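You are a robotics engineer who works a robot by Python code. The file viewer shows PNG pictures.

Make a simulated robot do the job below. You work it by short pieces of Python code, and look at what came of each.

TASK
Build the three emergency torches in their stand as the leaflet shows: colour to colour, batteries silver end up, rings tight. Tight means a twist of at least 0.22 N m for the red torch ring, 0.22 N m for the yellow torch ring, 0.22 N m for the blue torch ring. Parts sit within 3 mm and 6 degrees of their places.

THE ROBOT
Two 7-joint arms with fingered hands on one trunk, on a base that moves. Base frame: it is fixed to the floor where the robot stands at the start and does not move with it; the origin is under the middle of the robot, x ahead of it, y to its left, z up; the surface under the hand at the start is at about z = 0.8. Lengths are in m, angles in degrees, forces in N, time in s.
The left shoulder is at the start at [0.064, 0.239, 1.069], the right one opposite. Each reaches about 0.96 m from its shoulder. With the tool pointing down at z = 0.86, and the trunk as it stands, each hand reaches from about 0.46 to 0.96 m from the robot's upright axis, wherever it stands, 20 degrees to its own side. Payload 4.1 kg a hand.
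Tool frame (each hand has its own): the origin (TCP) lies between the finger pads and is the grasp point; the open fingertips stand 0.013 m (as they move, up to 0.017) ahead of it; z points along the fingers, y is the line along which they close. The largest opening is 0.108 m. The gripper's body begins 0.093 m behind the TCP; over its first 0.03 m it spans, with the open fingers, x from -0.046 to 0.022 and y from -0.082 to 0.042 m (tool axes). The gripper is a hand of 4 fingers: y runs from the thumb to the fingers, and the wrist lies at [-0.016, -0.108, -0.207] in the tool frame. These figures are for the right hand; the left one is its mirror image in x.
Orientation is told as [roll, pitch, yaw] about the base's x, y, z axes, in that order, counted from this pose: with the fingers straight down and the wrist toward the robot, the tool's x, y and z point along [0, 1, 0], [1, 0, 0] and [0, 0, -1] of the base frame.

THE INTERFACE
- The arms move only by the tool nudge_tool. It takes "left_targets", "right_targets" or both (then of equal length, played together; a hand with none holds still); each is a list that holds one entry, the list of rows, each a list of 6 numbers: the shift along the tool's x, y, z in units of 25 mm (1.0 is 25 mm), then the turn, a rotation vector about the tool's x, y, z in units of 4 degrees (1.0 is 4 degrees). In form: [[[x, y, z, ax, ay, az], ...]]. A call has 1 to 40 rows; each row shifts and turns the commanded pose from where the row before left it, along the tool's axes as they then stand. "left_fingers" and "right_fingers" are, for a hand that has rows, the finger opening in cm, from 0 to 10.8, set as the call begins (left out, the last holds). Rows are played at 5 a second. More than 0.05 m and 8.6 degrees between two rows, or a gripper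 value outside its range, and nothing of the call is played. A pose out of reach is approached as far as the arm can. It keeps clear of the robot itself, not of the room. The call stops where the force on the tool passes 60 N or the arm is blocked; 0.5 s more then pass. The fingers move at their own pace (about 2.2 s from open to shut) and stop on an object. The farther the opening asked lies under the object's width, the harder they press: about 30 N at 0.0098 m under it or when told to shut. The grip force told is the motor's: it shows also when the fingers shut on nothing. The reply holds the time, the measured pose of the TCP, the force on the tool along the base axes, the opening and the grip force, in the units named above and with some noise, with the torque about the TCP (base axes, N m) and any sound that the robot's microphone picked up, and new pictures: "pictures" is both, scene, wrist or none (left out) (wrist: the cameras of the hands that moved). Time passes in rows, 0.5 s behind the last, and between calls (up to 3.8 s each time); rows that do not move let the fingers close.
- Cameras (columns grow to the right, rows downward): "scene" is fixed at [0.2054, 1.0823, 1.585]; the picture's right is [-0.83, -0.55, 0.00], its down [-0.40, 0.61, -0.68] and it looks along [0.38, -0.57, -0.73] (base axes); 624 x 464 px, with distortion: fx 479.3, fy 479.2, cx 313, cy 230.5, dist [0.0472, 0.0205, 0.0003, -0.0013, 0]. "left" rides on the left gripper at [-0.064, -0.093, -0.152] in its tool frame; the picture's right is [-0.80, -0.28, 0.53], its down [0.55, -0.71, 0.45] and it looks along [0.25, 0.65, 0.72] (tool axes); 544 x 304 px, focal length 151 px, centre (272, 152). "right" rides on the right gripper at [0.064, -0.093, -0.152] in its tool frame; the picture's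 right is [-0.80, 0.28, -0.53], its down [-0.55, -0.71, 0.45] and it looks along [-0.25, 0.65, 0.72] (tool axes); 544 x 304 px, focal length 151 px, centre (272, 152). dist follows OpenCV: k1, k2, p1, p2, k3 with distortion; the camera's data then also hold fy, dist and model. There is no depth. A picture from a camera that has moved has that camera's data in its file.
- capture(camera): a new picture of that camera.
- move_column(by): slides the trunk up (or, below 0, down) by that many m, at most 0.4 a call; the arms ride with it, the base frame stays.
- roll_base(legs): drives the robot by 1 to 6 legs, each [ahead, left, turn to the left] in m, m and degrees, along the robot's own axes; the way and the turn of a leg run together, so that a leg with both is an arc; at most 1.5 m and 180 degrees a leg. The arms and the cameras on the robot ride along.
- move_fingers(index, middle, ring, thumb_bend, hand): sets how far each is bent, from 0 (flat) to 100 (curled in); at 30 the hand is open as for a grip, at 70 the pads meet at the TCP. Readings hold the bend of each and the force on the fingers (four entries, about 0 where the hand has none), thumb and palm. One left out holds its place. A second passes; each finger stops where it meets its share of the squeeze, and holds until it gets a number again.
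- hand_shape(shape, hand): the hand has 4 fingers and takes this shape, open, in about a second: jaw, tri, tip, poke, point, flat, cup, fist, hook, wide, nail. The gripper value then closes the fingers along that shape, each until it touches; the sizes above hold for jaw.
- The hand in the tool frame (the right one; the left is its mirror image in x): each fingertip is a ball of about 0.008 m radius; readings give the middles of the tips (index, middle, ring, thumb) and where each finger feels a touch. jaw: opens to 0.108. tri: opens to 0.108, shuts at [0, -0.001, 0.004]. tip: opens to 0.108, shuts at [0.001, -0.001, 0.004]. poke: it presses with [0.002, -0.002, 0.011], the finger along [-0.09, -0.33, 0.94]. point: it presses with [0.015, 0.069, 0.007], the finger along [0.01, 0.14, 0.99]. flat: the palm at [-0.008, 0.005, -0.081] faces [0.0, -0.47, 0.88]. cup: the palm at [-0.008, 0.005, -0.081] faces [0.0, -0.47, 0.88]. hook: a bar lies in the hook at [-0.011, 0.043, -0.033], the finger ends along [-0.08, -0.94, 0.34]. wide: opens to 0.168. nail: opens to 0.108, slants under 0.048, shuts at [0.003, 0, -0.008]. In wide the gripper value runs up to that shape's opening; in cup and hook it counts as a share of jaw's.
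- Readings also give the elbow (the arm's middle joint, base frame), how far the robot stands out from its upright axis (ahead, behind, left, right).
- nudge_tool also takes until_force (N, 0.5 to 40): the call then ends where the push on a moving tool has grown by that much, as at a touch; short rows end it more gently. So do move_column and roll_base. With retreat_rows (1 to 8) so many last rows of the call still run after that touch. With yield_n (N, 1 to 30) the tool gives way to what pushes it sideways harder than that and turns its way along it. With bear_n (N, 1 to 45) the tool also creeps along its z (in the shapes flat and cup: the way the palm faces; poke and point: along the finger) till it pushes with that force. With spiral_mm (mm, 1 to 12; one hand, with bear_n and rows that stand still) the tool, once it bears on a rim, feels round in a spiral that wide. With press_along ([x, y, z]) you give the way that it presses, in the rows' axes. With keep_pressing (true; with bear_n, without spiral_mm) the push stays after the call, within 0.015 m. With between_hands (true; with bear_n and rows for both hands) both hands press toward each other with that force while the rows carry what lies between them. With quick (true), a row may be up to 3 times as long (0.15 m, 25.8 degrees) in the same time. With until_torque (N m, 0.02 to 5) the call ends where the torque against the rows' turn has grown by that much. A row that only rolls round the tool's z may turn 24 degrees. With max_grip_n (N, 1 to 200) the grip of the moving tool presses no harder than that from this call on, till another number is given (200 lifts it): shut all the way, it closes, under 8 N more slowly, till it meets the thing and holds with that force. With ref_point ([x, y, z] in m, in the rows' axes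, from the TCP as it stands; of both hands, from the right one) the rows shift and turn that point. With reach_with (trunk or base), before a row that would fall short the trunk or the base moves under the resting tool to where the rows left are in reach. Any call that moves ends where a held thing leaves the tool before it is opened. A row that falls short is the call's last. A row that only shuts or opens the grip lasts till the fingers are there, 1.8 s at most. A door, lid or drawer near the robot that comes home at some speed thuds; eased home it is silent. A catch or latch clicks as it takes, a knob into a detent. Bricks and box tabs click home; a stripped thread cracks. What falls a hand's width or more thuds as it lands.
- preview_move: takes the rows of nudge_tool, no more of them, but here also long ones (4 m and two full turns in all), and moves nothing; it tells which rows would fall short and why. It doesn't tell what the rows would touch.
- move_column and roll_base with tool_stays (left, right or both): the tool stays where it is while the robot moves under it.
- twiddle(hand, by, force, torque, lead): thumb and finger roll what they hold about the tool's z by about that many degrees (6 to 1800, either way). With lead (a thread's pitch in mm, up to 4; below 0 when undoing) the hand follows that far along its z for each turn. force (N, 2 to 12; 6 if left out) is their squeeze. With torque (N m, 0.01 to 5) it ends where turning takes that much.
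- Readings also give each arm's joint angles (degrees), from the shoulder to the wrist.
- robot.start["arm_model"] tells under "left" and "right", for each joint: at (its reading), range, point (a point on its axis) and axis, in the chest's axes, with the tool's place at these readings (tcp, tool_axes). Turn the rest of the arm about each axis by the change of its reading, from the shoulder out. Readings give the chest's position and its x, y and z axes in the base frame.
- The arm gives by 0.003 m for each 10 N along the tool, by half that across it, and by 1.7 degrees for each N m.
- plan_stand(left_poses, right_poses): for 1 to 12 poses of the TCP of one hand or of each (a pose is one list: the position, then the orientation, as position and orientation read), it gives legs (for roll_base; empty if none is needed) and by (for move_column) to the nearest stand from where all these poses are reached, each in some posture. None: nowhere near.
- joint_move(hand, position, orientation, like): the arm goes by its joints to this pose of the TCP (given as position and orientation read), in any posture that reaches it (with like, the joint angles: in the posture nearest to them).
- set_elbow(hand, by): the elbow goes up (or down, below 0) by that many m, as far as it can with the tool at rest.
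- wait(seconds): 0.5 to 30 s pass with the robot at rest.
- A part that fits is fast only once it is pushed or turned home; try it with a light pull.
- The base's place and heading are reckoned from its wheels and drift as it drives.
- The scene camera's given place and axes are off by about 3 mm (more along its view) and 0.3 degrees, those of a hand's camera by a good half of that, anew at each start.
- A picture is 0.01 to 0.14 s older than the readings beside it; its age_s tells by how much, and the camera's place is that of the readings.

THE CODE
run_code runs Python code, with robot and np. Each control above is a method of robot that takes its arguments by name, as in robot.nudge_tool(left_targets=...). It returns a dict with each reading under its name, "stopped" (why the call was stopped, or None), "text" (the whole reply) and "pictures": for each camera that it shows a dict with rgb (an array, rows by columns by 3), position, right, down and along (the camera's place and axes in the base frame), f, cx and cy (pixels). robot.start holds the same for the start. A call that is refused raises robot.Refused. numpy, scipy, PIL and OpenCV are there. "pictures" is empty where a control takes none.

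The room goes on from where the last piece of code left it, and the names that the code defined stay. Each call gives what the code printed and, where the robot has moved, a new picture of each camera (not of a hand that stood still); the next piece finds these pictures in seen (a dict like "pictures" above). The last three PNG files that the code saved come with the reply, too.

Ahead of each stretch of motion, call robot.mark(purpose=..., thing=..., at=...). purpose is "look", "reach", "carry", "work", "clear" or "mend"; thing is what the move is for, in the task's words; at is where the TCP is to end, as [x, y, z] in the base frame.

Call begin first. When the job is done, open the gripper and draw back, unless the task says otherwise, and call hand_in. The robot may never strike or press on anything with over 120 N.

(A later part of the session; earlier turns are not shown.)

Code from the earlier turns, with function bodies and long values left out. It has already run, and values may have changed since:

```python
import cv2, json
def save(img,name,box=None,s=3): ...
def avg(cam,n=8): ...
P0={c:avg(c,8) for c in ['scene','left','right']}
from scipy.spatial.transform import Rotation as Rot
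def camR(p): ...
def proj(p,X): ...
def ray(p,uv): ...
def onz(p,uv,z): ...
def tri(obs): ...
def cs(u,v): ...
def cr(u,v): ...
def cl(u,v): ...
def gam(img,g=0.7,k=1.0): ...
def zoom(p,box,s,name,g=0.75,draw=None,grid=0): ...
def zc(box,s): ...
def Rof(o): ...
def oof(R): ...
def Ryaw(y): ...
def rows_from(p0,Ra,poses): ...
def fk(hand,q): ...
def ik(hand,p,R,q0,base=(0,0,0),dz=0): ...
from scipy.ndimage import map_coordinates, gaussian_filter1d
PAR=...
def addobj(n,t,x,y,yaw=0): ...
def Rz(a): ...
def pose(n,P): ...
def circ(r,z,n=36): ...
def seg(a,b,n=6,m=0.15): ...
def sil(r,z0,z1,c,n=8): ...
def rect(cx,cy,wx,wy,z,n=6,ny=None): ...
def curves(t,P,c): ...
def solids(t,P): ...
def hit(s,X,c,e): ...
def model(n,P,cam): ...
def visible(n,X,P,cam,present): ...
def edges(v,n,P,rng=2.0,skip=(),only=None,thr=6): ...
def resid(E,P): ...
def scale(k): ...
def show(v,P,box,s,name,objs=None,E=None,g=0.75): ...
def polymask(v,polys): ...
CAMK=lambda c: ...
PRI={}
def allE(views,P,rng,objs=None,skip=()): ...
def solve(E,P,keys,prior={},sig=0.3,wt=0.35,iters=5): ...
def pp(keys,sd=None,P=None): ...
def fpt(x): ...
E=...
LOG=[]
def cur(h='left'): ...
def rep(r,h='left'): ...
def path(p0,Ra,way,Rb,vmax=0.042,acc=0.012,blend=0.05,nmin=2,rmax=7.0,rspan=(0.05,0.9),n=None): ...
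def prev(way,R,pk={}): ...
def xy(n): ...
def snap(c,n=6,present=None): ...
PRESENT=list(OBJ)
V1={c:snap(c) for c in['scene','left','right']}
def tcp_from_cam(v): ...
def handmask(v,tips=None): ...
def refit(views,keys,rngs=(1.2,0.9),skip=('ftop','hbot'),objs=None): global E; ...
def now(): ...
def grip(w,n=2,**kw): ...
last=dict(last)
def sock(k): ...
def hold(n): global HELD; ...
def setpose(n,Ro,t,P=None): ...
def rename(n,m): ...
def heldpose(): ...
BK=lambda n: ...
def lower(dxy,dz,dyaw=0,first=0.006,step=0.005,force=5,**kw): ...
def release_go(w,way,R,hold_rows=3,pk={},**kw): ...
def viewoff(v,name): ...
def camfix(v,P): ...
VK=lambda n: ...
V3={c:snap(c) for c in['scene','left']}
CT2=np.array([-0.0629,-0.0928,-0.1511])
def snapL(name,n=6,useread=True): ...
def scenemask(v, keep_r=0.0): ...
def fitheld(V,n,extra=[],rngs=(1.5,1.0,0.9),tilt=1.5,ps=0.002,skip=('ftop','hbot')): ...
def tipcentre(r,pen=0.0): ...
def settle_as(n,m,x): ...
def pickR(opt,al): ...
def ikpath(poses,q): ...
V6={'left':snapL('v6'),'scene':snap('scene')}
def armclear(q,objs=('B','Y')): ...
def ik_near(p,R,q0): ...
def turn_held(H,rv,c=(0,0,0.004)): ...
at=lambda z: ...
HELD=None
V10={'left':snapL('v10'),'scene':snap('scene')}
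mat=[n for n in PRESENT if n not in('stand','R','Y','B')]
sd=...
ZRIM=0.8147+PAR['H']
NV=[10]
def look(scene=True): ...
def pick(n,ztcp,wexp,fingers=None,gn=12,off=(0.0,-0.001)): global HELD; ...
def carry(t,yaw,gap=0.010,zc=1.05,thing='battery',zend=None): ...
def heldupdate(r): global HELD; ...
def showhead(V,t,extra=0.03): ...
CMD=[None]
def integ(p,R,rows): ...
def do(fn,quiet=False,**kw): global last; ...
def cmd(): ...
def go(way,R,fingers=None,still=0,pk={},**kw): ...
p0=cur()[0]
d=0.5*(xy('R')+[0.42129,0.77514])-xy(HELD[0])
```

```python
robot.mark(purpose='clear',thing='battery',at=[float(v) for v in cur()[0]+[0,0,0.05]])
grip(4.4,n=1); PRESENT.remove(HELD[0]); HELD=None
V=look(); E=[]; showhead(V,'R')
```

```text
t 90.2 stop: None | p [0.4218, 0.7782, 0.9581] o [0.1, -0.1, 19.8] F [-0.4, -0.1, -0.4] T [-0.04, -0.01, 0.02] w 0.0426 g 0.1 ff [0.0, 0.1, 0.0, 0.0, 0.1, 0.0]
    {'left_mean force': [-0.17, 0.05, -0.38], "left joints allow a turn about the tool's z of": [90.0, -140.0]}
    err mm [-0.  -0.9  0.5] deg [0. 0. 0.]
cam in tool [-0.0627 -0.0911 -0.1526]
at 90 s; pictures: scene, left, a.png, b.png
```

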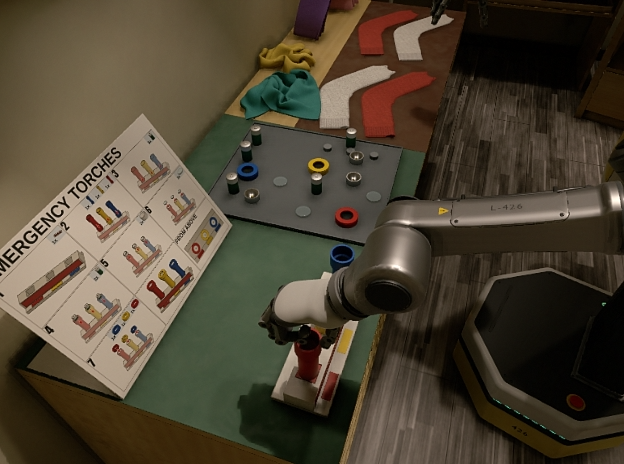

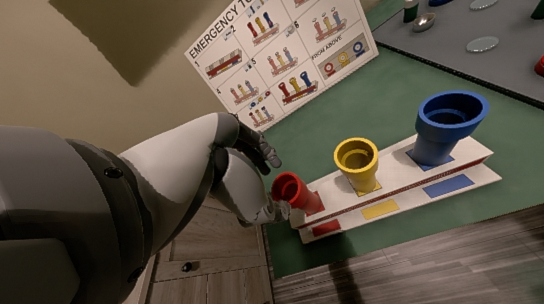

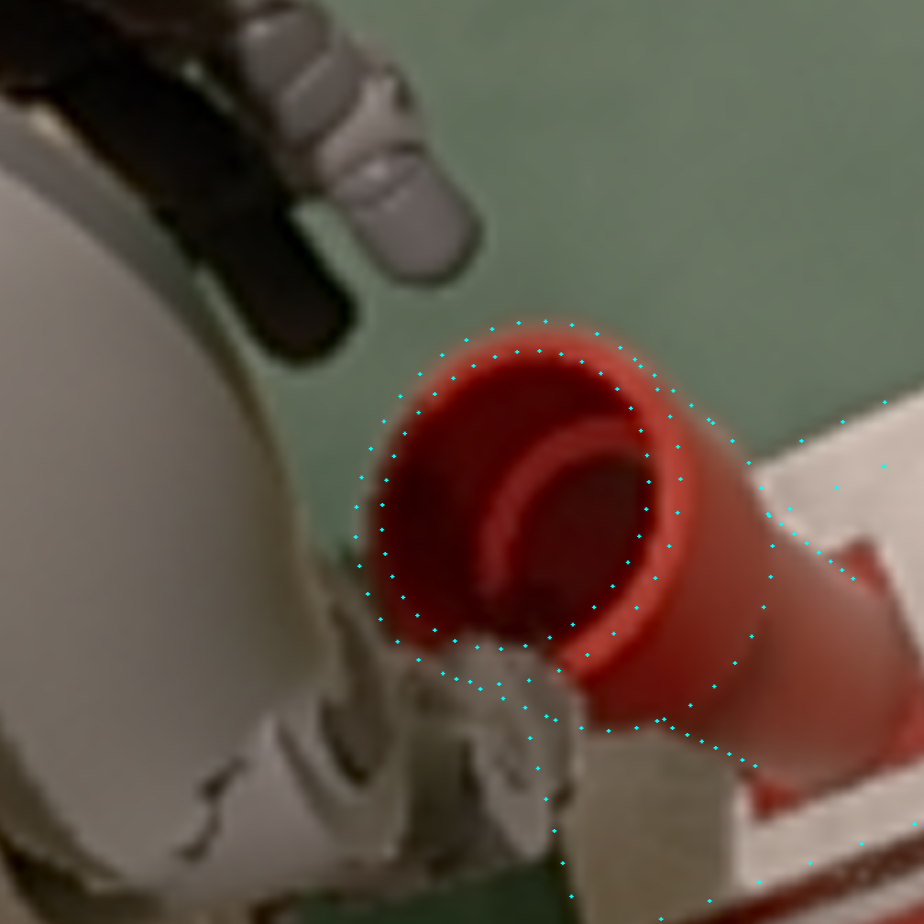

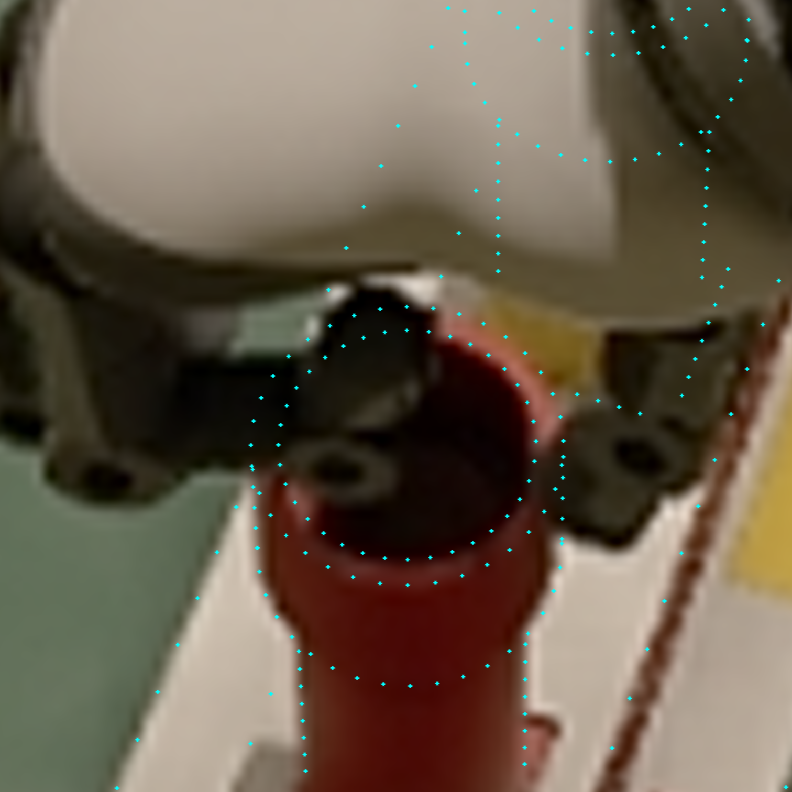

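```python
for k in 'xyz': PRI['v12.'+k]=(0,0.003)
sd=refit(list(V.values()),VK('v12'),(1.8,1.2,0.9)); pp(list(sd),sd)
p12=cur()[0]+[PAR['v12.'+k] for k in 'xyz']; p11=p0+[PAR['v11.'+k] for k in 'xyz']
print('true move',(p12-p11)*1000,'commanded',d*1000,(0.9575-p0[2])*1000,'read',(cur()[0]-p0)*1000)
# ledge inside the head
cam=camfix(V['left'],PAR); c=xy('R')
ring=lambda r,z:np.array([[c[0]+r*np.cos(a),c[1]+r*np.sin(a),z] for a in np.linspace(0,6.283,60)])
zoom(cam,(266,166,316,216),18,'a.png',draw=[(ring(0.0177,ZRIM),(0,255,255)),(ring(0.0177,ZRIM-0.019),(0,255,0)),(ring(0.0135,ZRIM-0.019),(255,255,0))]);
c=xy('B'); zoom(cam,(430,80,500,150),13,'b.png',draw=[(ring(0.0177,ZRIM),(0,255,255)),(ring(0.0177,ZRIM-0.019),(0,255,0)),(ring(0.0135,ZRIM-0.019),(255,255,0))]);
c=xy('Y'); zoom(cam,(325,128,385,188),15,'c.png',draw=[(ring(0.0177,ZRIM),(0,255,255)),(ring(0.0177,ZRIM-0.019),(0,255,0)),(ring(0.0135,ZRIM-0.019),(255,255,0))]);
```

```text
rms 0.245 n 1606
v12.x=0.74±0.18, v12.y=1.13±0.18, v12.z=1.35±0.23, v12.rx=-0.08±0.05, v12.ry=-0.03±0.04, v12.rz=-0.03±0.03
true move [  1.5148   0.6984 -35.9995] commanded [0.8179 0.4108] -37.10000000000002 read [  1.1  -0.2 -36.5]
at 90 s; pictures: a.png, b.png, c.png
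```

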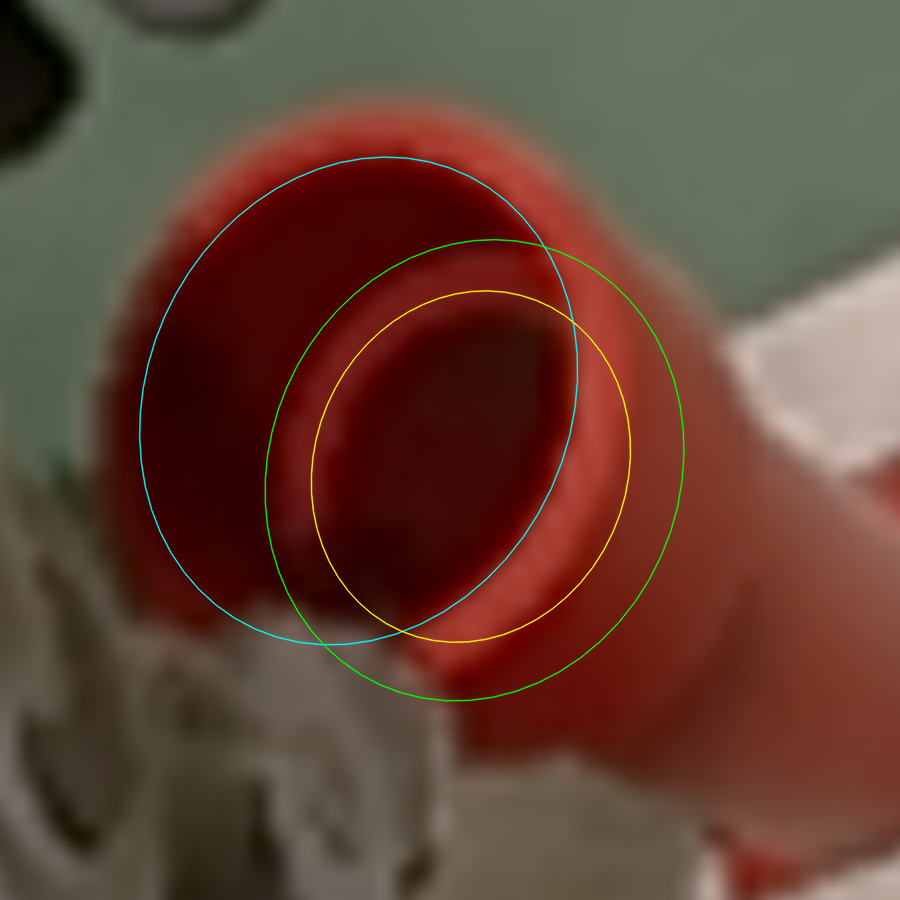

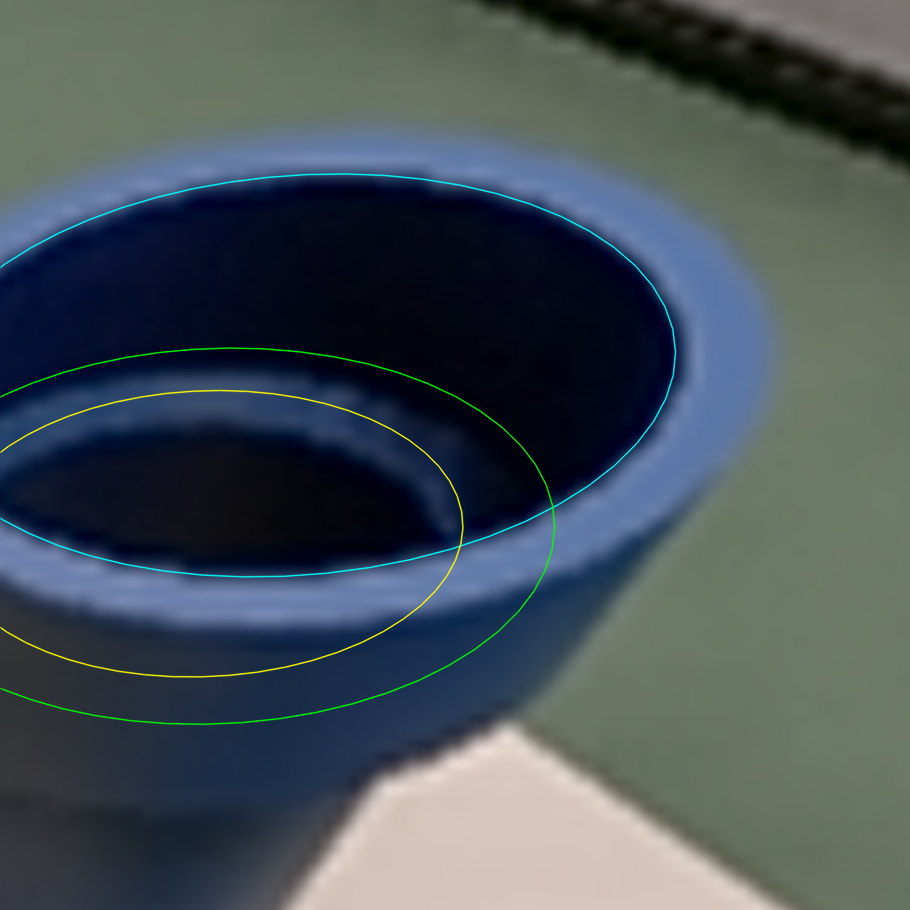

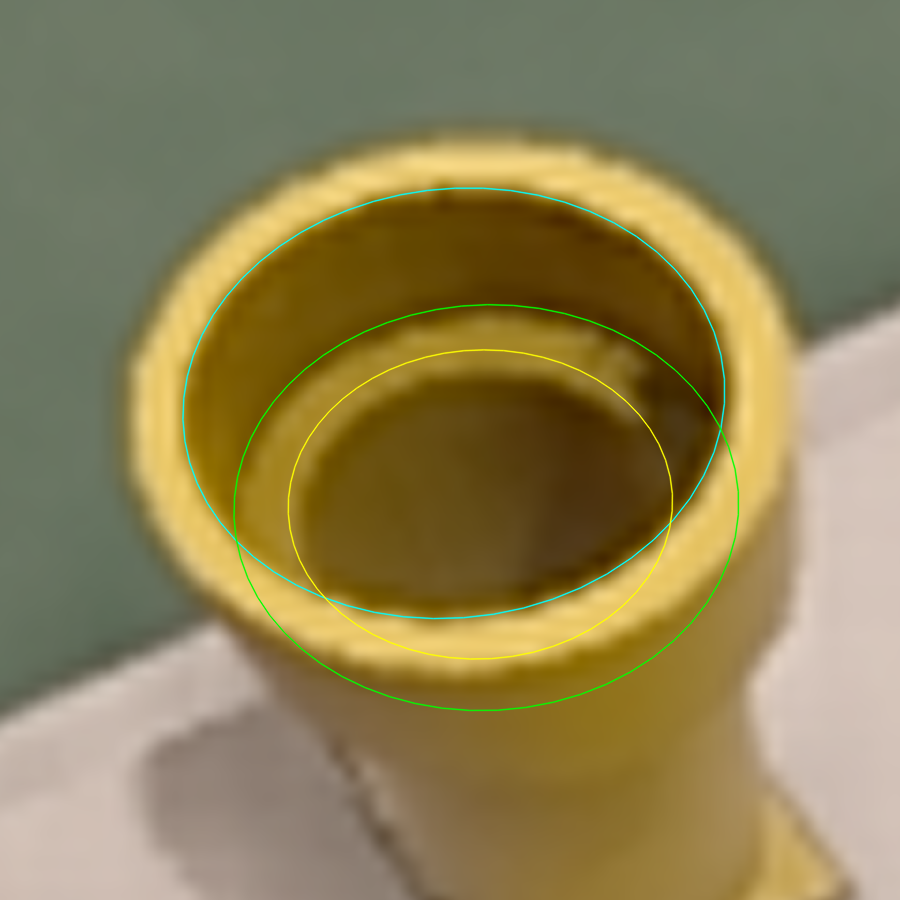

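```python
def snapL(name,n=6):
    v=snap('left',n); p,R=cur(); Rc=tcp_from_cam(v)[1]
    v['position']=0.5*(p+Rc@CT2+np.array(v['position'])); handmask(v); viewoff(v,name); return v
def truep(V):
    v=V['left']; n=v['name']; R=tcp_from_cam(v)[1]; return v['position']-R@CT2+[PAR[n+'.'+k] for k in 'xyz']
def clear_ok(way,Rb,pk,zfin=None,lim=0.085):
    p,R=cmd(); q=np.array(last['left_joint angles']); ps=path(p,R,way,Rb,**pk); m=1
    for a,B in ps[2::3]+[ps[-1]]+([(np.r_[way[-1][:2],zfin],Rb)] if zfin else []):
        q=ik_near(a,B,q); m=min(m,min(armclear(q,('B','Y','R'))[1]))
    print('rows',len(ps),'arm clearance',m,'q',q.round()); return m>lim
def reach(n,yaw,zh,zg,thing,fingers=None,zc=1.04,lim=0.085):
    p,R=cmd(); Rb=Ryaw(yaw); tg=np.r_[xy(n),zh]; way=[[p[0],p[1],zc],[tg[0],tg[1],zc],tg]; pk=dict(vmax=0.035,acc=0.006,blend=0.08,rspan=(0.12,0.8))
    if not(clear_ok(way,Rb,pk,zg,lim) and prev(way+[np.r_[xy(n),zg]],Rb,pk)): return False
    robot.mark(purpose='reach',thing=thing,at=[float(tg[0]),float(tg[1]),float(zg)])
    go(way,Rb,fingers=fingers,still=1,pk=pk); q=np.array(last['left_joint angles']); e,c=armclear(ik_near(np.r_[xy(n),zg],Rb,q),('B','Y','R')); print(q,e,c)
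    if last['stopped'] or min(c)<0.075: return False
    global V
    V=look(); old=xy(n); PRI[n+'.x']=(old[0],0.001);PRI[n+'.y']=(old[1],0.001)
    sd=refit(list(V.values()),VK(V['left']['name'])+[n+'.x',n+'.y'],(1.5,1.0),objs=[m for m in PRESENT if m not in('stand',)])
    e=[x for x in E if x['n']==n and x['v'] is V['left']]; cnt=len(e[0]['idx']) if e else 0
    print(n,'shift',((xy(n)-old)*1000).round(1),'edge pts',cnt,'true-cmd',((truep(V)-cmd()[0])*1000).round(1))
    CMD[0]=(0.5*(cmd()[0]+truep(V)),cmd()[1])
    return cnt>15
def insert_batt(t):
    global HELD
    n=HELD[0]; d=xy(t)-xy(n); print('correct',(d*1000).round(1))
    if np.linalg.norm(d)>0.004 or np.hypot(PAR[n+'.ax'],PAR[n+'.ay'])>3.5: return False
    r=lower(d,truep(V)[2]-0.958,first=0.008,force=3)
    if r['stopped']: return False
    robot.mark(purpose='clear',thing='battery',at=[float(v) for v in cur()[0]+[0,0,0.05]])
    grip(4.4,n=1); PRESENT.remove(n); HELD=None; return True
def batt(n,t,yp,yt):
    global V
    if not reach(n,yp,0.90,0.8545,'battery'): return 'reach'
    if not pick(n,0.8545,0.025): return 'pick'
    if not carry(t,yt,zend=0.958): return 'carry'
    heldupdate(0.0125); V=look(); fitheld(V,HELD[0],extra=[t+'.x',t+'.y'],tilt=2,ps=0.0012); showhead(V,t)
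    if not insert_batt(t): return 'insert'
    return 'ok'
for t in 'RYB':
    for k in 'xy': PRI[t+'.'+k]=(PAR[t+'.'+k],0.0005)
print(batt('b5','Y',12,12))
```

```text
rows 24 arm clearance 0.141 q [ 49.  70. -48. 113.  49. -75.  66.]
every row is in reach
t 95.6 stop: None | p [0.6713, 0.3696, 0.9027] o [-0.3, -0.1, 12.2] F [0.1, -0.7, 0.6] T [0.01, -0.03, 0.0] w 0.0435 g 0.1 ff [0.0, 0.1, 0.0, 0.0, 0.0, 0.0]
    {"left joints allow a turn about the tool's z of": [210.0, -120.0]}
    err mm [-1.3  0.5  2.7] deg [-0.3 -0.2  0.2]
[ 47.9  67.9 -36.8 114.1  51.5 -84.5  61.4] [0.288 0.551 0.985] [0.131, 0.182, 0.238]
rms 0.272 n 1776
b5 shift [ 0.1 -0.3] edge pts 59 true-cmd [0.5 0.6 2.4]
t 97.1 stop: None | p [0.6765, 0.3685, 0.8539] o [-0.3, -0.1, 12.2] F [-0.6, -0.1, 0.3] T [-0.01, 0.01, -0.01] w 0.0435 g 0.0 ff [0.0, 0.0, 0.0, 0.0, 0.0, 0.0]
    {"left joints allow a turn about the tool's z of": [210.0, -120.0]}
    err mm [ 2.8 -0.5 -0.6] deg [-0.3 -0.2  0.2]
t 98.6 stop: None | p [0.6764, 0.3688, 0.8541] o [-0.3, -0.1, 12.2] F [-0.2, -0.4, -0.3] T [-0.03, -0.03, 0.02] w 0.0159 g 8.8 ff [5.1, 2.2, 0.1, 0.0, 8.0, 0.0]
    {'left_mean force': [0.01, 0.04, 0.13], 'left_touch': [[-0.0075, 0.0086, 0.0046], [0.0068, 0.0089, 0.0042], None, [-0.0008, -0.0153, 0.0041]], "left joints allow a turn about the tool's z of": [210.0, -120.0]}
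    err mm [ 1.9 -0.  -0.2] deg [-0.2 -0.1  0.1]
tips [[-0.0099, 0.0142, 0.006], [0.0107, 0.0137, 0.0048], [0.0272, -0.0072, -0.0608], [0.0006, -0.0214, 0.0028]] centre [ 0.     -0.0022  0.0192]
every row is in reach
t 103.7 stop: None | p [0.4462, 0.6894, 0.9985] o [0.1, 0.4, 12.0] F [-0.3, -0.6, -0.3] T [0.01, 0.02, 0.0] w 0.0151 g 12.5 ff [8.3, 5.9, 0.0, 0.0, 11.6, 0.0]
    {'left_mean force': [-0.04, 0.23, -0.78], 'left_touch': [[-0.0069, 0.0093, 0.0049], [0.0074, 0.0093, 0.0042], None, [-0.0006, -0.0137, 0.0031]], "left joints allow a turn about the tool's z of": [100.0, -180.0]}
    err mm [-0.1  1.4  1.9] deg [ 0.   0.4 -0. ]
tip centre [-0.001  -0.0021  0.0177]
pred b5h.x=444.02, b5h.y=688.00, b5h.z=955.63, b5h.ax=0.29, b5h.ay=0.57
rms 0.262 n 2039
b5h.x=444.29±0.54, b5h.y=688.82±0.53, b5h.z=955.28±0.60, b5h.ax=0.26±0.82, b5h.ay=1.26±1.13, v14.x=-0.60±0.20, v14.y=-0.36±0.26, v14.z=0.44±0.29, v14.rx=-0.05±0.04, v14.ry=-0.03±0.04, v14.rz=-0.09±0.02, Y.x=444.16±0.19, Y.y=687.46±0.22
correct [-0.1 -1.4]
t 106.0 stop: None | p [0.4461, 0.6873, 0.9553] o [0.0, 0.4, 12.0] F [0.1, 0.7, -0.3] T [0.02, -0.03, -0.01] w 0.0147 g 11.8 ff [8.2, 5.7, 0.0, 0.0, 11.1, 0.0]
    {'left_touch': [[-0.0066, 0.0092, 0.0051], [0.0069, 0.0092, 0.0042], None, [-0.0001, -0.0155, 0.0025]], "left joints allow a turn about the tool's z of": [120.0, -10.0]}
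    err mm [-0.3  0.3 -0.9] deg [-0.1  0.3  0. ]
t 107.5 stop: None | p [0.4461, 0.6874, 0.9556] o [0.1, 0.4, 12.0] F [0.7, 1.0, 0.0] T [0.01, 0.01, 0.01] w 0.0438 g 0.1 ff [0.0, 0.0, 0.1, 0.0, 0.1, 0.1]
    {'left_mean force': [0.1, -0.02, -0.41], "left joints allow a turn about the tool's z of": [120.0, -10.0]}
    err mm [-0.2  0.3 -0.3] deg [ 0.   0.2 -0. ]
ok
at 108 s; pictures: scene, left, a.png, b.png
```

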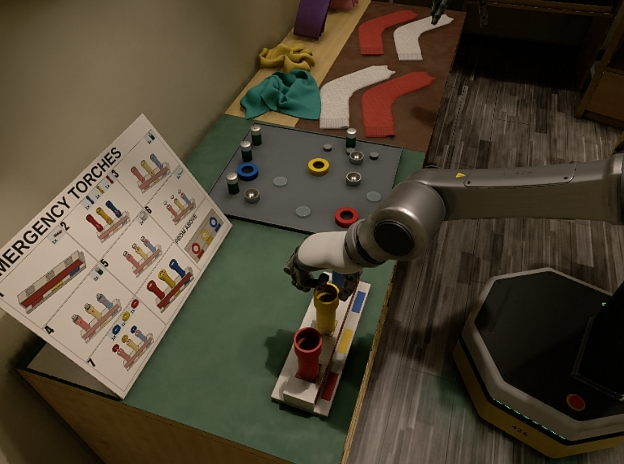

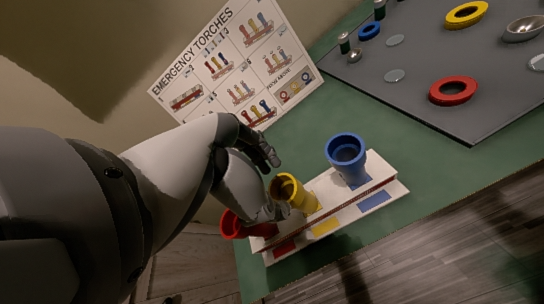

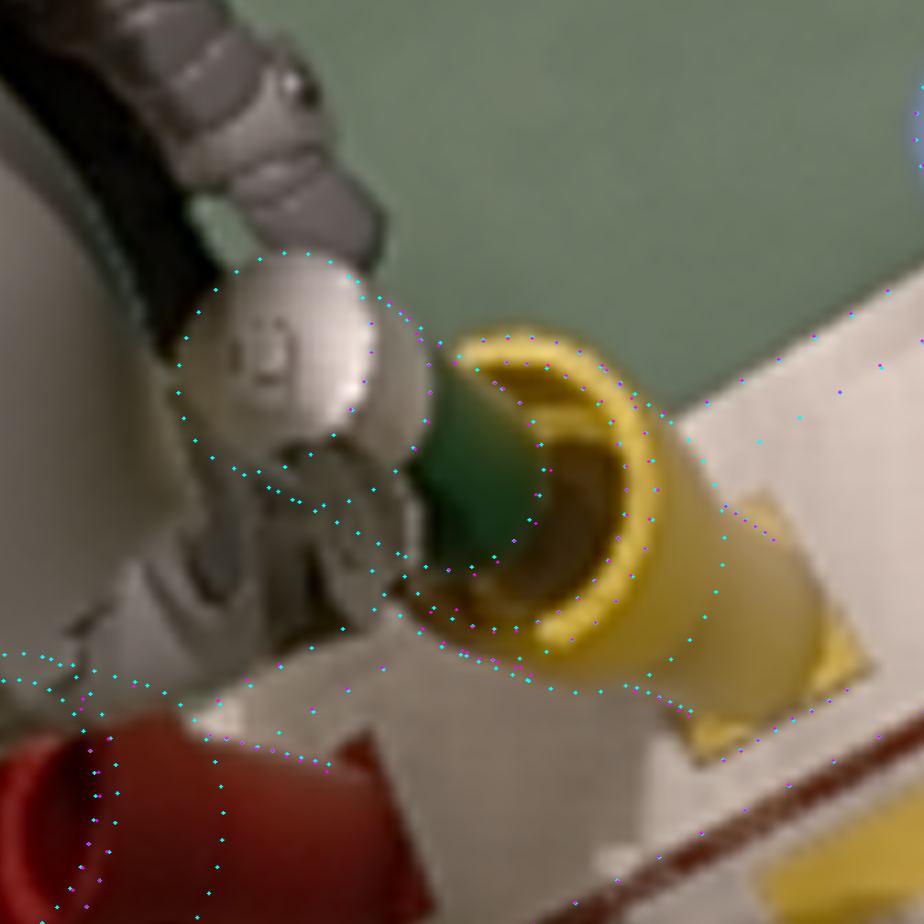

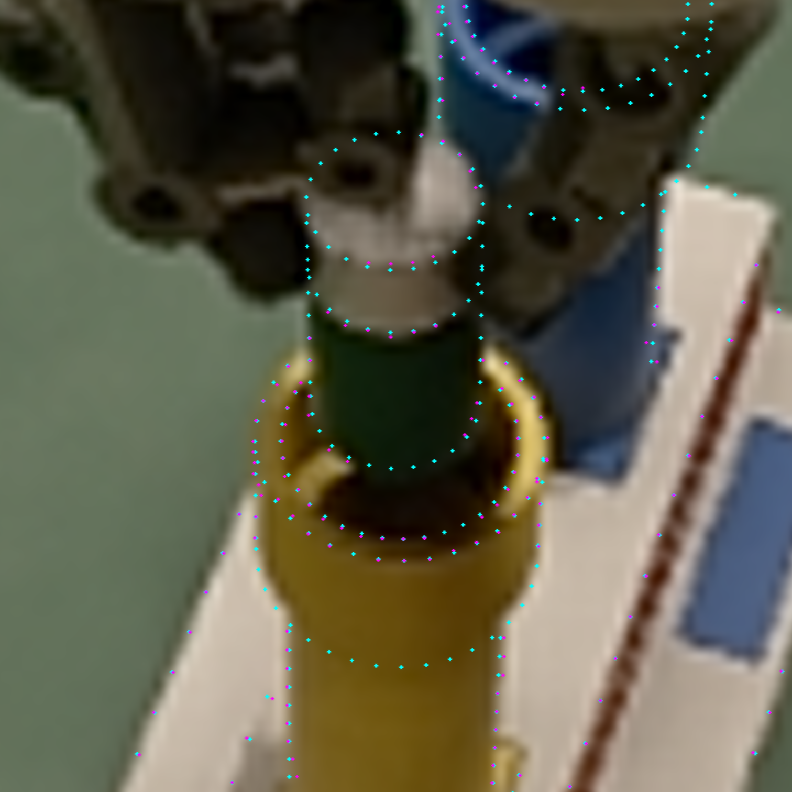

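```python
print(batt('b6','B',-8,5))
```

```text
rows 27 arm clearance 0.139 q [ 60.  52. -56. 111.  47. -78.  61.]
every row is in reach
t 114.2 stop: None | p [0.6976, 0.1682, 0.9013] o [0.1, -0.1, -8.0] F [-0.8, -0.1, -1.1] T [0.01, 0.03, 0.02] w 0.0444 g 0.0 ff [0.0, 0.0, 0.0, 0.0, 0.1, 0.0]
    {"left joints allow a turn about the tool's z of": [200.0, -160.0]}
    err mm [ 2.1 -1.7  1.3] deg [ 0.1 -0.1  0. ]
[ 61.5  50.2 -48.6 111.7  49.8 -85.1  57.7] [0.383 0.458 0.972] [0.141, 0.213, 0.294]
rms 0.265 n 1474
b6 shift [-0.  -0.2] edge pts 62 true-cmd [0.6 0.  0.8]
t 115.8 stop: None | p [0.6981, 0.1709, 0.8539] o [0.1, 0.0, -8.0] F [-0.4, 0.5, 0.3] T [-0.01, 0.01, 0.01] w 0.0444 g 0.1 ff [0.1, 0.1, 0.1, 0.0, 0.0, 0.0]
    {"left joints allow a turn about the tool's z of": [210.0, -120.0]}
    err mm [ 1.7  1.3 -0.6] deg [ 0.1 -0.  -0. ]
t 117.3 stop: None | p [0.6981, 0.1707, 0.8542] o [0.1, -0.1, -8.0] F [0.5, 0.5, 0.6] T [-0.04, 0.0, 0.03] w 0.0193 g 7.7 ff [3.5, 3.6, 0.0, 0.0, 6.6, 0.0]
    {'left_mean force': [-0.05, -0.04, 0.27], 'left_touch': [[-0.0066, 0.012, 0.004], [0.0062, 0.0101, 0.004], None, [0.0, -0.0134, 0.003]], "left joints allow a turn about the tool's z of": [210.0, -120.0]}
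    err mm [ 1.2  0.7 -0.1] deg [ 0.1 -0.1  0. ]
tips [[-0.0089, 0.0162, 0.0047], [0.0087, 0.0143, 0.0038], [0.0266, -0.0066, -0.0628], [0.001, -0.0193, 0.0023]] centre [-0.0019 -0.001   0.0186]
every row is in reach
t 123.8 stop: None | p [0.4652, 0.6012, 0.995] o [0.1, -0.2, 4.9] F [0.2, -0.4, 0.2] T [0.03, 0.03, -0.02] w 0.0184 g 11.6 ff [6.2, 6.4, 0.0, 0.0, 11.0, 0.0]
    {'left_mean force': [0.15, -0.06, -0.49], 'left_touch': [[-0.0077, 0.011, 0.0037], [0.0071, 0.0088, 0.0039], None, [0.0, -0.013, 0.0035]], "left joints allow a turn about the tool's z of": [120.0, -170.0]}
    err mm [-1.6 -1.2 -1.7] deg [ 0.1 -0.2 -0.1]
tip centre [-0.0028 -0.0009  0.0188]
pred b6h.x=464.66, b6h.y=598.45, b6h.z=952.01, b6h.ax=0.01, b6h.ay=-0.10
rms 0.258 n 2083
b6h.x=464.76±0.61, b6h.y=598.86±0.68, b6h.z=952.43±0.71, b6h.ax=0.27±1.07, b6h.ay=0.04±1.35, v16.x=0.04±0.22, v16.y=0.50±0.35, v16.z=0.29±0.21, v16.rx=-0.00±0.04, v16.ry=-0.04±0.04, v16.rz=-0.03±0.02, B.x=465.98±0.20, B.y=600.48±0.25
correct [1.2 1.6]
t 126.1 stop: None | p [0.4655, 0.6039, 0.9565] o [0.1, -0.2, 4.9] F [0.7, 0.2, -0.6] T [-0.02, 0.0, -0.03] w 0.0178 g 11.3 ff [6.5, 6.4, 0.1, 0.0, 11.1, 0.0]
    {'left_touch': [[-0.0073, 0.0108, 0.004], [0.0065, 0.0083, 0.0038], None, [-0.0002, -0.0129, 0.0029]], "left joints allow a turn about the tool's z of": [190.0, 0.0]}
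    err mm [-1.9  0.3 -1.3] deg [ 0.1 -0.1 -0.1]
t 127.5 stop: None | p [0.4655, 0.604, 0.9569] o [0.1, -0.2, 4.9] F [-0.2, 0.6, -0.2] T [-0.03, -0.05, 0.02] w 0.0436 g 0.0 ff [0.0, 0.0, 0.0, 0.1, 0.0, 0.0]
    {'left_mean force': [0.18, -0.07, -0.72], "left joints allow a turn about the tool's z of": [190.0, 0.0]}
    err mm [-1.3  0.3 -0.5] deg [ 0.1 -0.1 -0. ]
ok
at 128 s; pictures: scene, left, a.png, b.png
```

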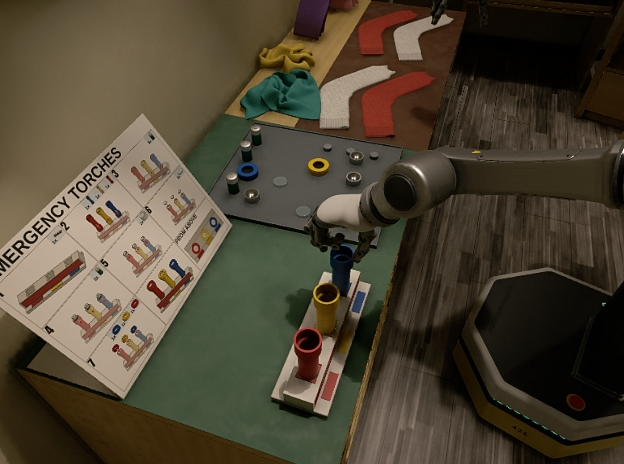

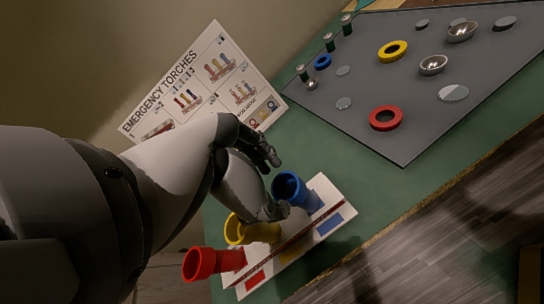

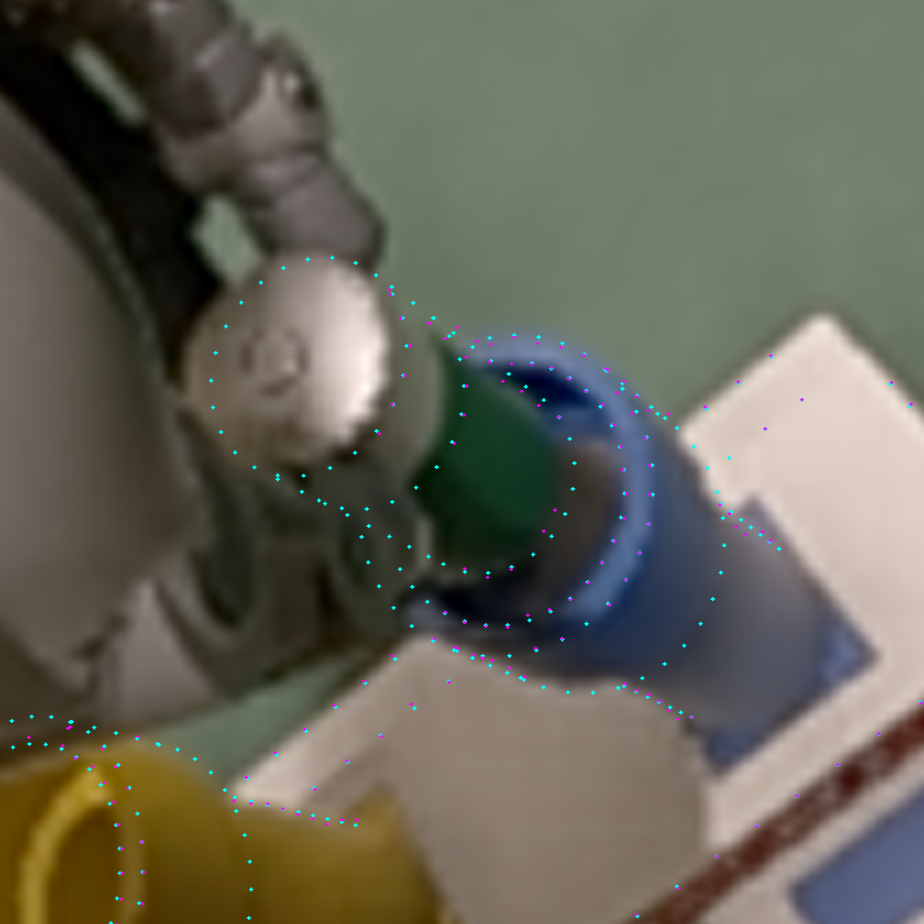

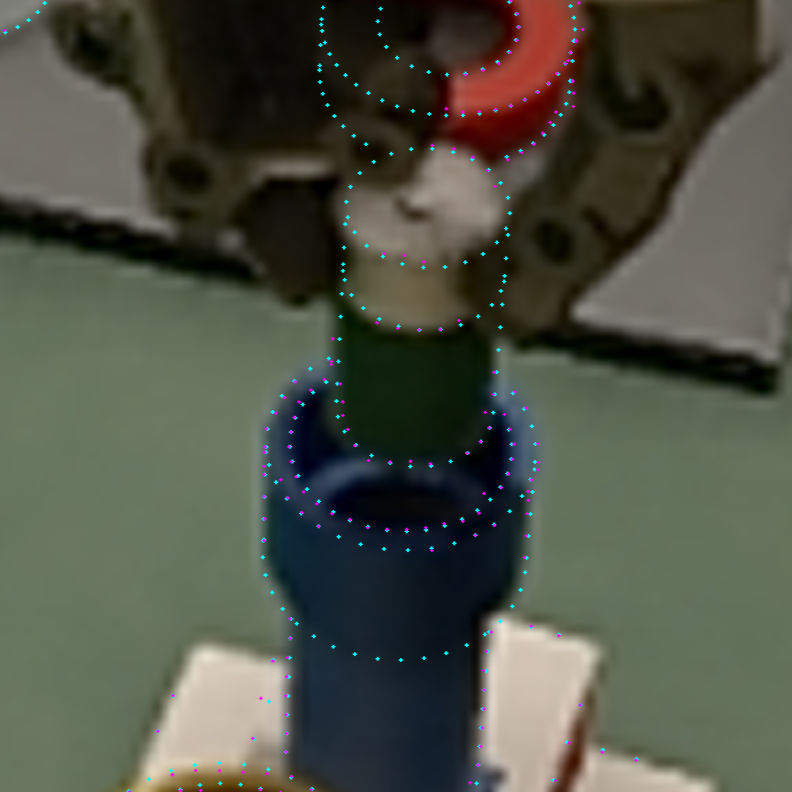

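```python
from scipy.ndimage import gaussian_filter
def gscore(v,n,P,vis=None,skip=('ftop','hbot')):
    if '_g' not in v:
        im=v['rgb'].astype(float); v['_g']=[np.stack([gaussian_filter(im[...,c],0.6,order=o) for c in range(3)],-1) for o in((0,1),(1,0))]
    cam=camfix(v,P); tags,X,T=model(n,P,cam); uv=proj(cam,X); h,w=v['rgb'].shape[:2]
    if vis is None:
        vis=visible(n,X,P,cam,v['present'])&~np.isin(tags,skip)&(uv[:,0]>3)&(uv[:,0]<w-4)&(uv[:,1]>3)&(uv[:,1]<h-4)
        mk=v.get('mask2',v.get('mask'))
        if mk is not None: vis&=~mk[np.clip(uv[:,1].round().astype(int),0,h-1),np.clip(uv[:,0].round().astype(int),0,w-1)]
    tt=proj(cam,X+T*1e-4)-uv; tt/=np.linalg.norm(tt,axis=1)[:,None]+1e-12; uv=uv[vis];tt=tt[vis]
    G=[np.stack([map_coordinates(g[...,c],[uv[:,1],uv[:,0]],order=1,mode='nearest') for c in range(3)],-1) for g in v['_g']]
    gn=np.linalg.norm(-G[0]*tt[:,1:2]+G[1]*tt[:,0:1],axis=1); gt=np.linalg.norm(G[0]*tt[:,0:1]+G[1]*tt[:,1:2],axis=1)
    return np.sqrt(np.maximum(gn-gt,0)).sum(),vis
def coarse(V,n,rad=0.003,st=0.0005):
    vs=[gscore(v,n,PAR)[1] for v in V.values()]; best=(-1,0,0); x0,y0=xy(n)
    for dx in np.arange(-rad,rad+1e-9,st):
        for dy in np.arange(-rad,rad+1e-9,st):
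            Q=dict(PAR);Q[n+'.x']=x0+dx;Q[n+'.y']=y0+dy
            s=sum(gscore(v,n,Q,m)[0] for v,m in zip(V.values(),vs))
            if s>best[0]: best=(s,dx,dy)
    PAR[n+'.x']+=best[1];PAR[n+'.y']+=best[2]; print('coarse',np.round(np.array(best[1:])*1000,1))
def tightmask(v):
    # for a held part: hide only thumb and fingers themselves
    tips=np.array(last['left_fingertips']); p,R=tcp_from_cam(v); uv=proj(camfix(v,PAR),tips@R.T+p)
    m=np.zeros(v['rgb'].shape[:2],np.uint8); th=uv[3]; d=th-np.array([280.,205.])
    cv2.fillPoly(m,[np.int32([(0,115),(120,145),(215,108),(240,112),(262,135),(276,155),(uv[0][0]+5,uv[0][1]+1),(uv[0][0]-4,uv[0][1]+1),(uv[1][0]+2,uv[1][1]+3),(264,180),np.array((269,192))+d*0.5,np.array((273,197))+d,np.array((284,198))+d,np.array((290,207))+d,np.array((287,218))+d,(258,226),(240,228),(208,196),(190,225),(150,280),(140,304),(0,304)])],1)
    v['mask']=m>0; return uv
def measure_held(t,r,tilt=2,ps=0.0015,rad=0.003,skip=('ftop','hbot')):
    global V
    if r: heldupdate(r)
    else: heldpose()
    V=look(); n=HELD[0]; name=V['left']['name']
    refit(list(V.values()),VK(name),(1.5,1.0),objs=[m for m in PRESENT if m!=n])
    for k in 'xyz': PAR[n+'.'+k]+=truep(V)['xyz'.index(k)]-cur()[0]['xyz'.index(k)]
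    print(tightmask(V['left'])[[0,1,3]].round(1).tolist()); coarse(V,n,rad)
    fitheld(V,n,extra=[t+'.x',t+'.y'],rngs=(1.0,0.9),tilt=tilt,ps=ps,skip=skip); showhead(V,t)
def batt(n,t,yp,yt):
    if not reach(n,yp,0.90,0.8545,'battery'): return 'reach'
    if not pick(n,0.8545,0.025,off=(0,0)): return 'pick'
    if not carry(t,yt,zend=0.958): return 'carry'
    measure_held(t,0.0125)
    if not insert_batt(t): return 'insert'
    return 'ok'
print(batt('b3','R',22,20))
```

```text
rows 21 arm clearance 0.142 q [ 66.  54. -56.  61.  55. -64.  46.]
every row is in reach
t 132.1 stop: None | p [0.841, 0.4786, 0.9008] o [0.0, 0.0, 22.0] F [0.0, 0.2, 0.7] T [0.03, 0.02, 0.02] w 0.044 g 0.1 ff [0.1, 0.0, 0.0, 0.0, 0.1, 0.0]
    {"left joints allow a turn about the tool's z of": [40.0, -50.0]}
    err mm [2.1 2.2 0.8] deg [ 0. -0.  0.]
[ 66.1  52.6 -45.   61.5  50.4 -71.9  41.2] [0.394 0.458 1.009] [0.138, 0.215, 0.298]
rms 0.295 n 1229
b3 shift [-0.1 -0.2] edge pts 64 true-cmd [1.  1.4 0.2]
t 133.6 stop: None | p [0.8383, 0.4752, 0.8544] o [0.2, 0.0, 21.8] F [0.1, 0.1, -0.2] T [-0.02, 0.01, -0.03] w 0.044 g 0.0 ff [0.1, 0.0, 0.1, 0.1, 0.0, 0.0]
    {"left joints allow a turn about the tool's z of": [50.0, -50.0]}
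    err mm [-0.5 -1.  -0.1] deg [ 0.2  0.1 -0.2]
t 135.1 stop: None | p [0.8383, 0.4756, 0.8541] o [0.2, 0.0, 22.0] F [1.0, 0.4, 1.0] T [0.02, 0.02, 0.0] w 0.021 g 12.7 ff [3.7, 4.0, 0.0, 0.0, 7.3, 0.0]
    {'left_mean force': [0.17, -0.01, 0.09], 'left_touch': [[-0.0067, 0.0111, 0.0042], [0.0067, 0.0105, 0.0041], None, [0.0001, -0.0129, 0.0022]], "left joints allow a turn about the tool's z of": [50.0, -50.0]}
    err mm [-0.4 -0.3 -0.4] deg [0.1 0.1 0.1]
tips [[-0.0102, 0.0158, 0.004], [0.0086, 0.0153, 0.0046], [0.0274, -0.0069, -0.0621], [0.0012, -0.0193, 0.0021]] centre [-0.0012 -0.0007  0.0188]
every row is in reach
t 141.0 stop: None | p [0.4204, 0.7743, 0.9975] o [-0.1, 0.2, 20.0] F [-0.5, 0.1, -0.8] T [-0.02, 0.03, -0.04] w 0.0187 g 12.0 ff [5.6, 5.4, 0.0, 0.0, 9.7, 0.1]
    {'left_mean force': [-0.09, 0.66, -0.64], 'left_touch': [[-0.0067, 0.0109, 0.0041], [0.0057, 0.0106, 0.0042], None, [0.0008, -0.0139, 0.0033]], "left joints allow a turn about the tool's z of": [80.0, -150.0]}
    err mm [-1.3 -1.9  0.9] deg [-0.2  0.2  0. ]
tip centre [-0.0009 -0.0008  0.0187]
rms 0.248 n 1484
[[279.9, 170.8], [269.2, 178.3], [281.1, 198.6]]
coarse [0. 0.]
pred b3h.x=419.57, b3h.y=773.06, b3h.z=954.86, b3h.ax=-0.35, b3h.ay=0.09
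rms 0.24 n 1531
b3h.x=419.56±0.48, b3h.y=773.18±0.50, b3h.z=954.50±0.74, b3h.ax=-0.20±0.71, b3h.ay=0.63±0.90, v18.x=-0.19±0.20, v18.y=0.42±0.21, v18.z=0.07±0.31, v18.rx=-0.03±0.04, v18.ry=0.02±0.04, v18.rz=-0.00±0.03, R.x=421.62±0.19, R.y=774.89±0.25
correct [2.1 1.7]
t 143.4 stop: stopped in row 9 (left hand): the force on the tool changed by as much as was asked; the commanded pose now lies on the row's line, as far along as the tool got | p [0.4208, 0.7771, 0.9655] o [-0.2, 0.2, 19.9] F [0.5, 0.0, -0.2] T [-0.02, 0.0, 0.0] w 0.0186 g 11.7 ff [6.0, 4.9, 0.1, 0.1, 9.5, 0.0]
    {'left_touch': [[-0.007, 0.0113, 0.0042], [0.0059, 0.0109, 0.0045], None, [0.0002, -0.0128, 0.0031]], "left joints allow a turn about the tool's z of": [90.0, -140.0]}
insert
at 143 s; pictures: scene, left, a.png, b.png
```

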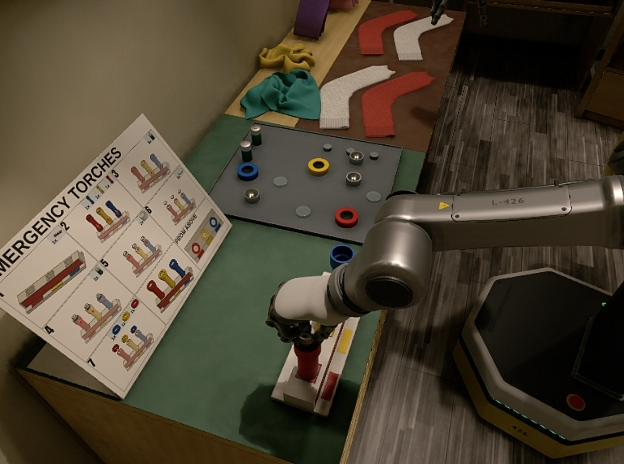

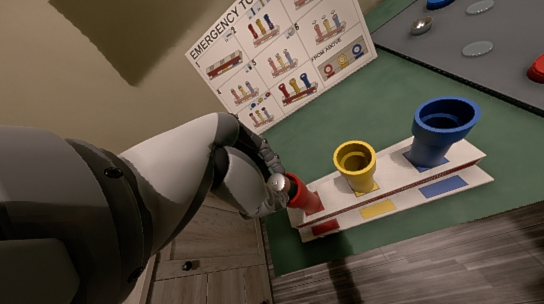

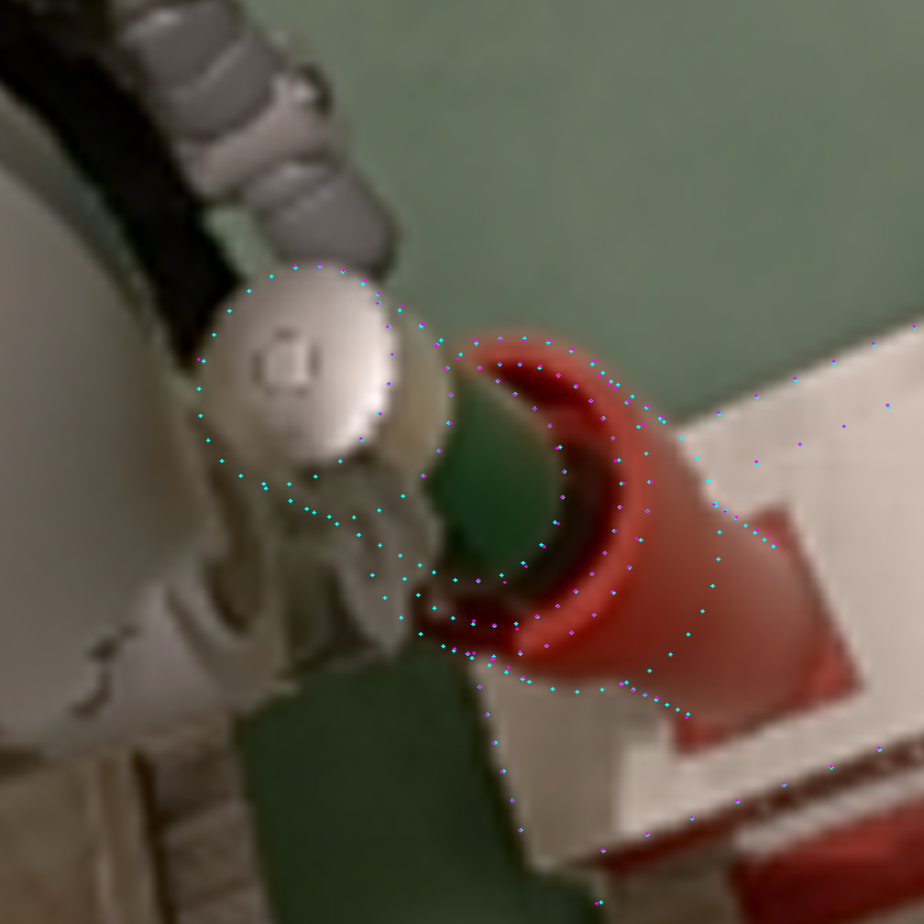

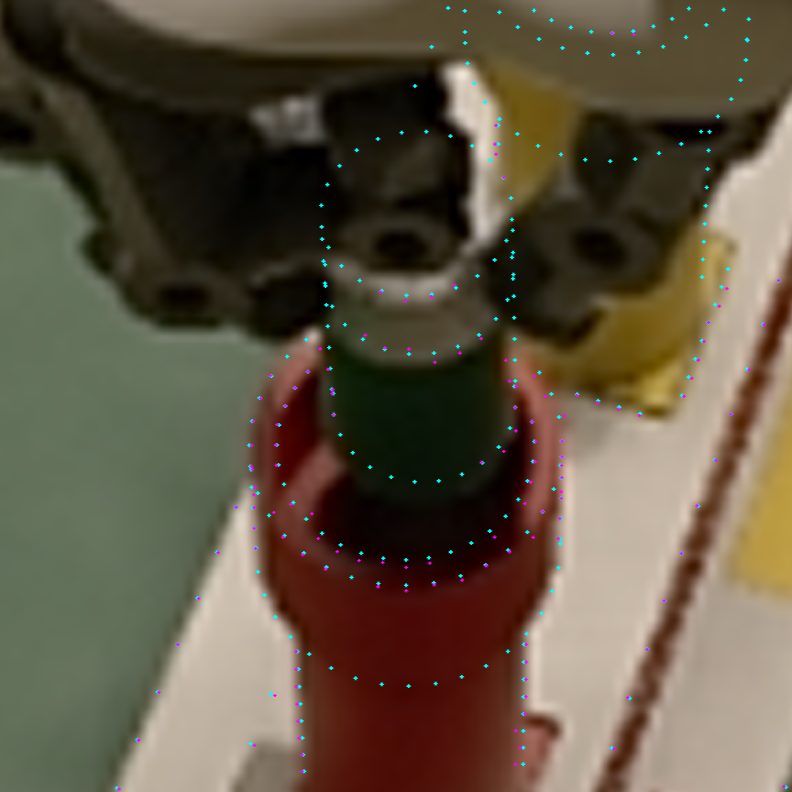

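```python
def coarse(V,n,rad=0.003,st=0.00075,zr=0.00225):
    vs=[gscore(v,n,PAR)[1] for v in V.values()]; x0=np.array([PAR[n+'.'+k] for k in 'xyz']); res=[]
    def sc(d):
        Q=dict(PAR)
        for k,a in zip('xyz',x0+d): Q[n+'.'+k]=a
        return sum(gscore(v,n,Q,m)[0] for v,m in zip(V.values(),vs))
    g=np.arange(-rad,rad+1e-9,st)
    for dz in np.arange(-zr,zr+1e-9,st):
        for dx in g:
            for dy in g: res.append((sc(np.array([dx,dy,dz])),dx,dy,dz))
    res.sort(reverse=True); b=np.array(res[0][1:])
    for k,a in zip('xyz',x0+b): PAR[n+'.'+k]=float(a)
    print('coarse',[(round(r[0]),np.round(np.array(r[1:])*1000,1).tolist()) for r in res[:3]],'at 0:',round(sc(np.zeros(3))))
Vh=V; keep=dict(PAR); coarse(Vh,'b3h'); fitheld(Vh,'b3h',rngs=(1,0.9),tilt=2,ps=0.0015); print('hover offset',(xy('b3h')-xy('R'))*1000); th=truep(Vh); print('in hand (base axes)',(np.array([PAR['b3h.'+k] for k in 'xyz'])-th)*1000)
measure_held('R',0.0125); print('now offset',(xy('b3h')-xy('R'))*1000,'moved',(truep(V)-th)*1000)
```

```text
coarse [(298, [0.7, 0.7, -1.5]), (292, [0.7, 0.7, -2.2]), (290, [0.7, 0.7, -0.7])] at 0: 270
pred b3h.x=420.31, b3h.y=773.93, b3h.z=953.00, b3h.ax=-0.20, b3h.ay=0.63
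rms 0.239 n 1540
b3h.x=420.52±0.49, b3h.y=774.25±0.45, b3h.z=952.57±0.63, b3h.ax=0.05±0.71, b3h.ay=0.64±0.90, v18.x=-0.19±0.19, v18.y=0.41±0.21, v18.z=0.07±0.29, v18.rx=-0.03±0.04, v18.ry=0.02±0.04, v18.rz=-0.01±0.03
hover offset [-1.1015 -0.6432]
in hand (base axes) [  0.4232  -0.0745 -45.2211]
tip centre [-0.0009 -0.0005  0.0184]
rms 0.267 n 1371
[[279.6, 171.5], [268.8, 179.0], [281.2, 199.1]]
coarse [(207, [0.7, 0.7, -2.2]), (205, [1.5, 0.7, -2.2]), (204, [0.7, -0.0, -1.5])] at 0: 188
pred b3h.x=422.39, b3h.y=776.87, b3h.z=920.30, b3h.ax=-0.44, b3h.ay=0.05
rms 0.247 n 1406
b3h.x=422.73±1.01, b3h.y=776.63±0.97, b3h.z=919.85±0.70, b3h.ax=-0.83±1.23, b3h.ay=0.02±1.34, v19.x=0.72±0.20, v19.y=-0.05±0.19, v19.z=-0.31±0.26, v19.rx=-0.01±0.04, v19.ry=-0.03±0.04, v19.rz=0.03±0.03, R.x=421.85±0.23, R.y=775.35±0.25
now offset [0.8745 1.2831] moved [  1.7202   3.0279 -32.3053]
at 143 s; pictures: a.png, b.png
```

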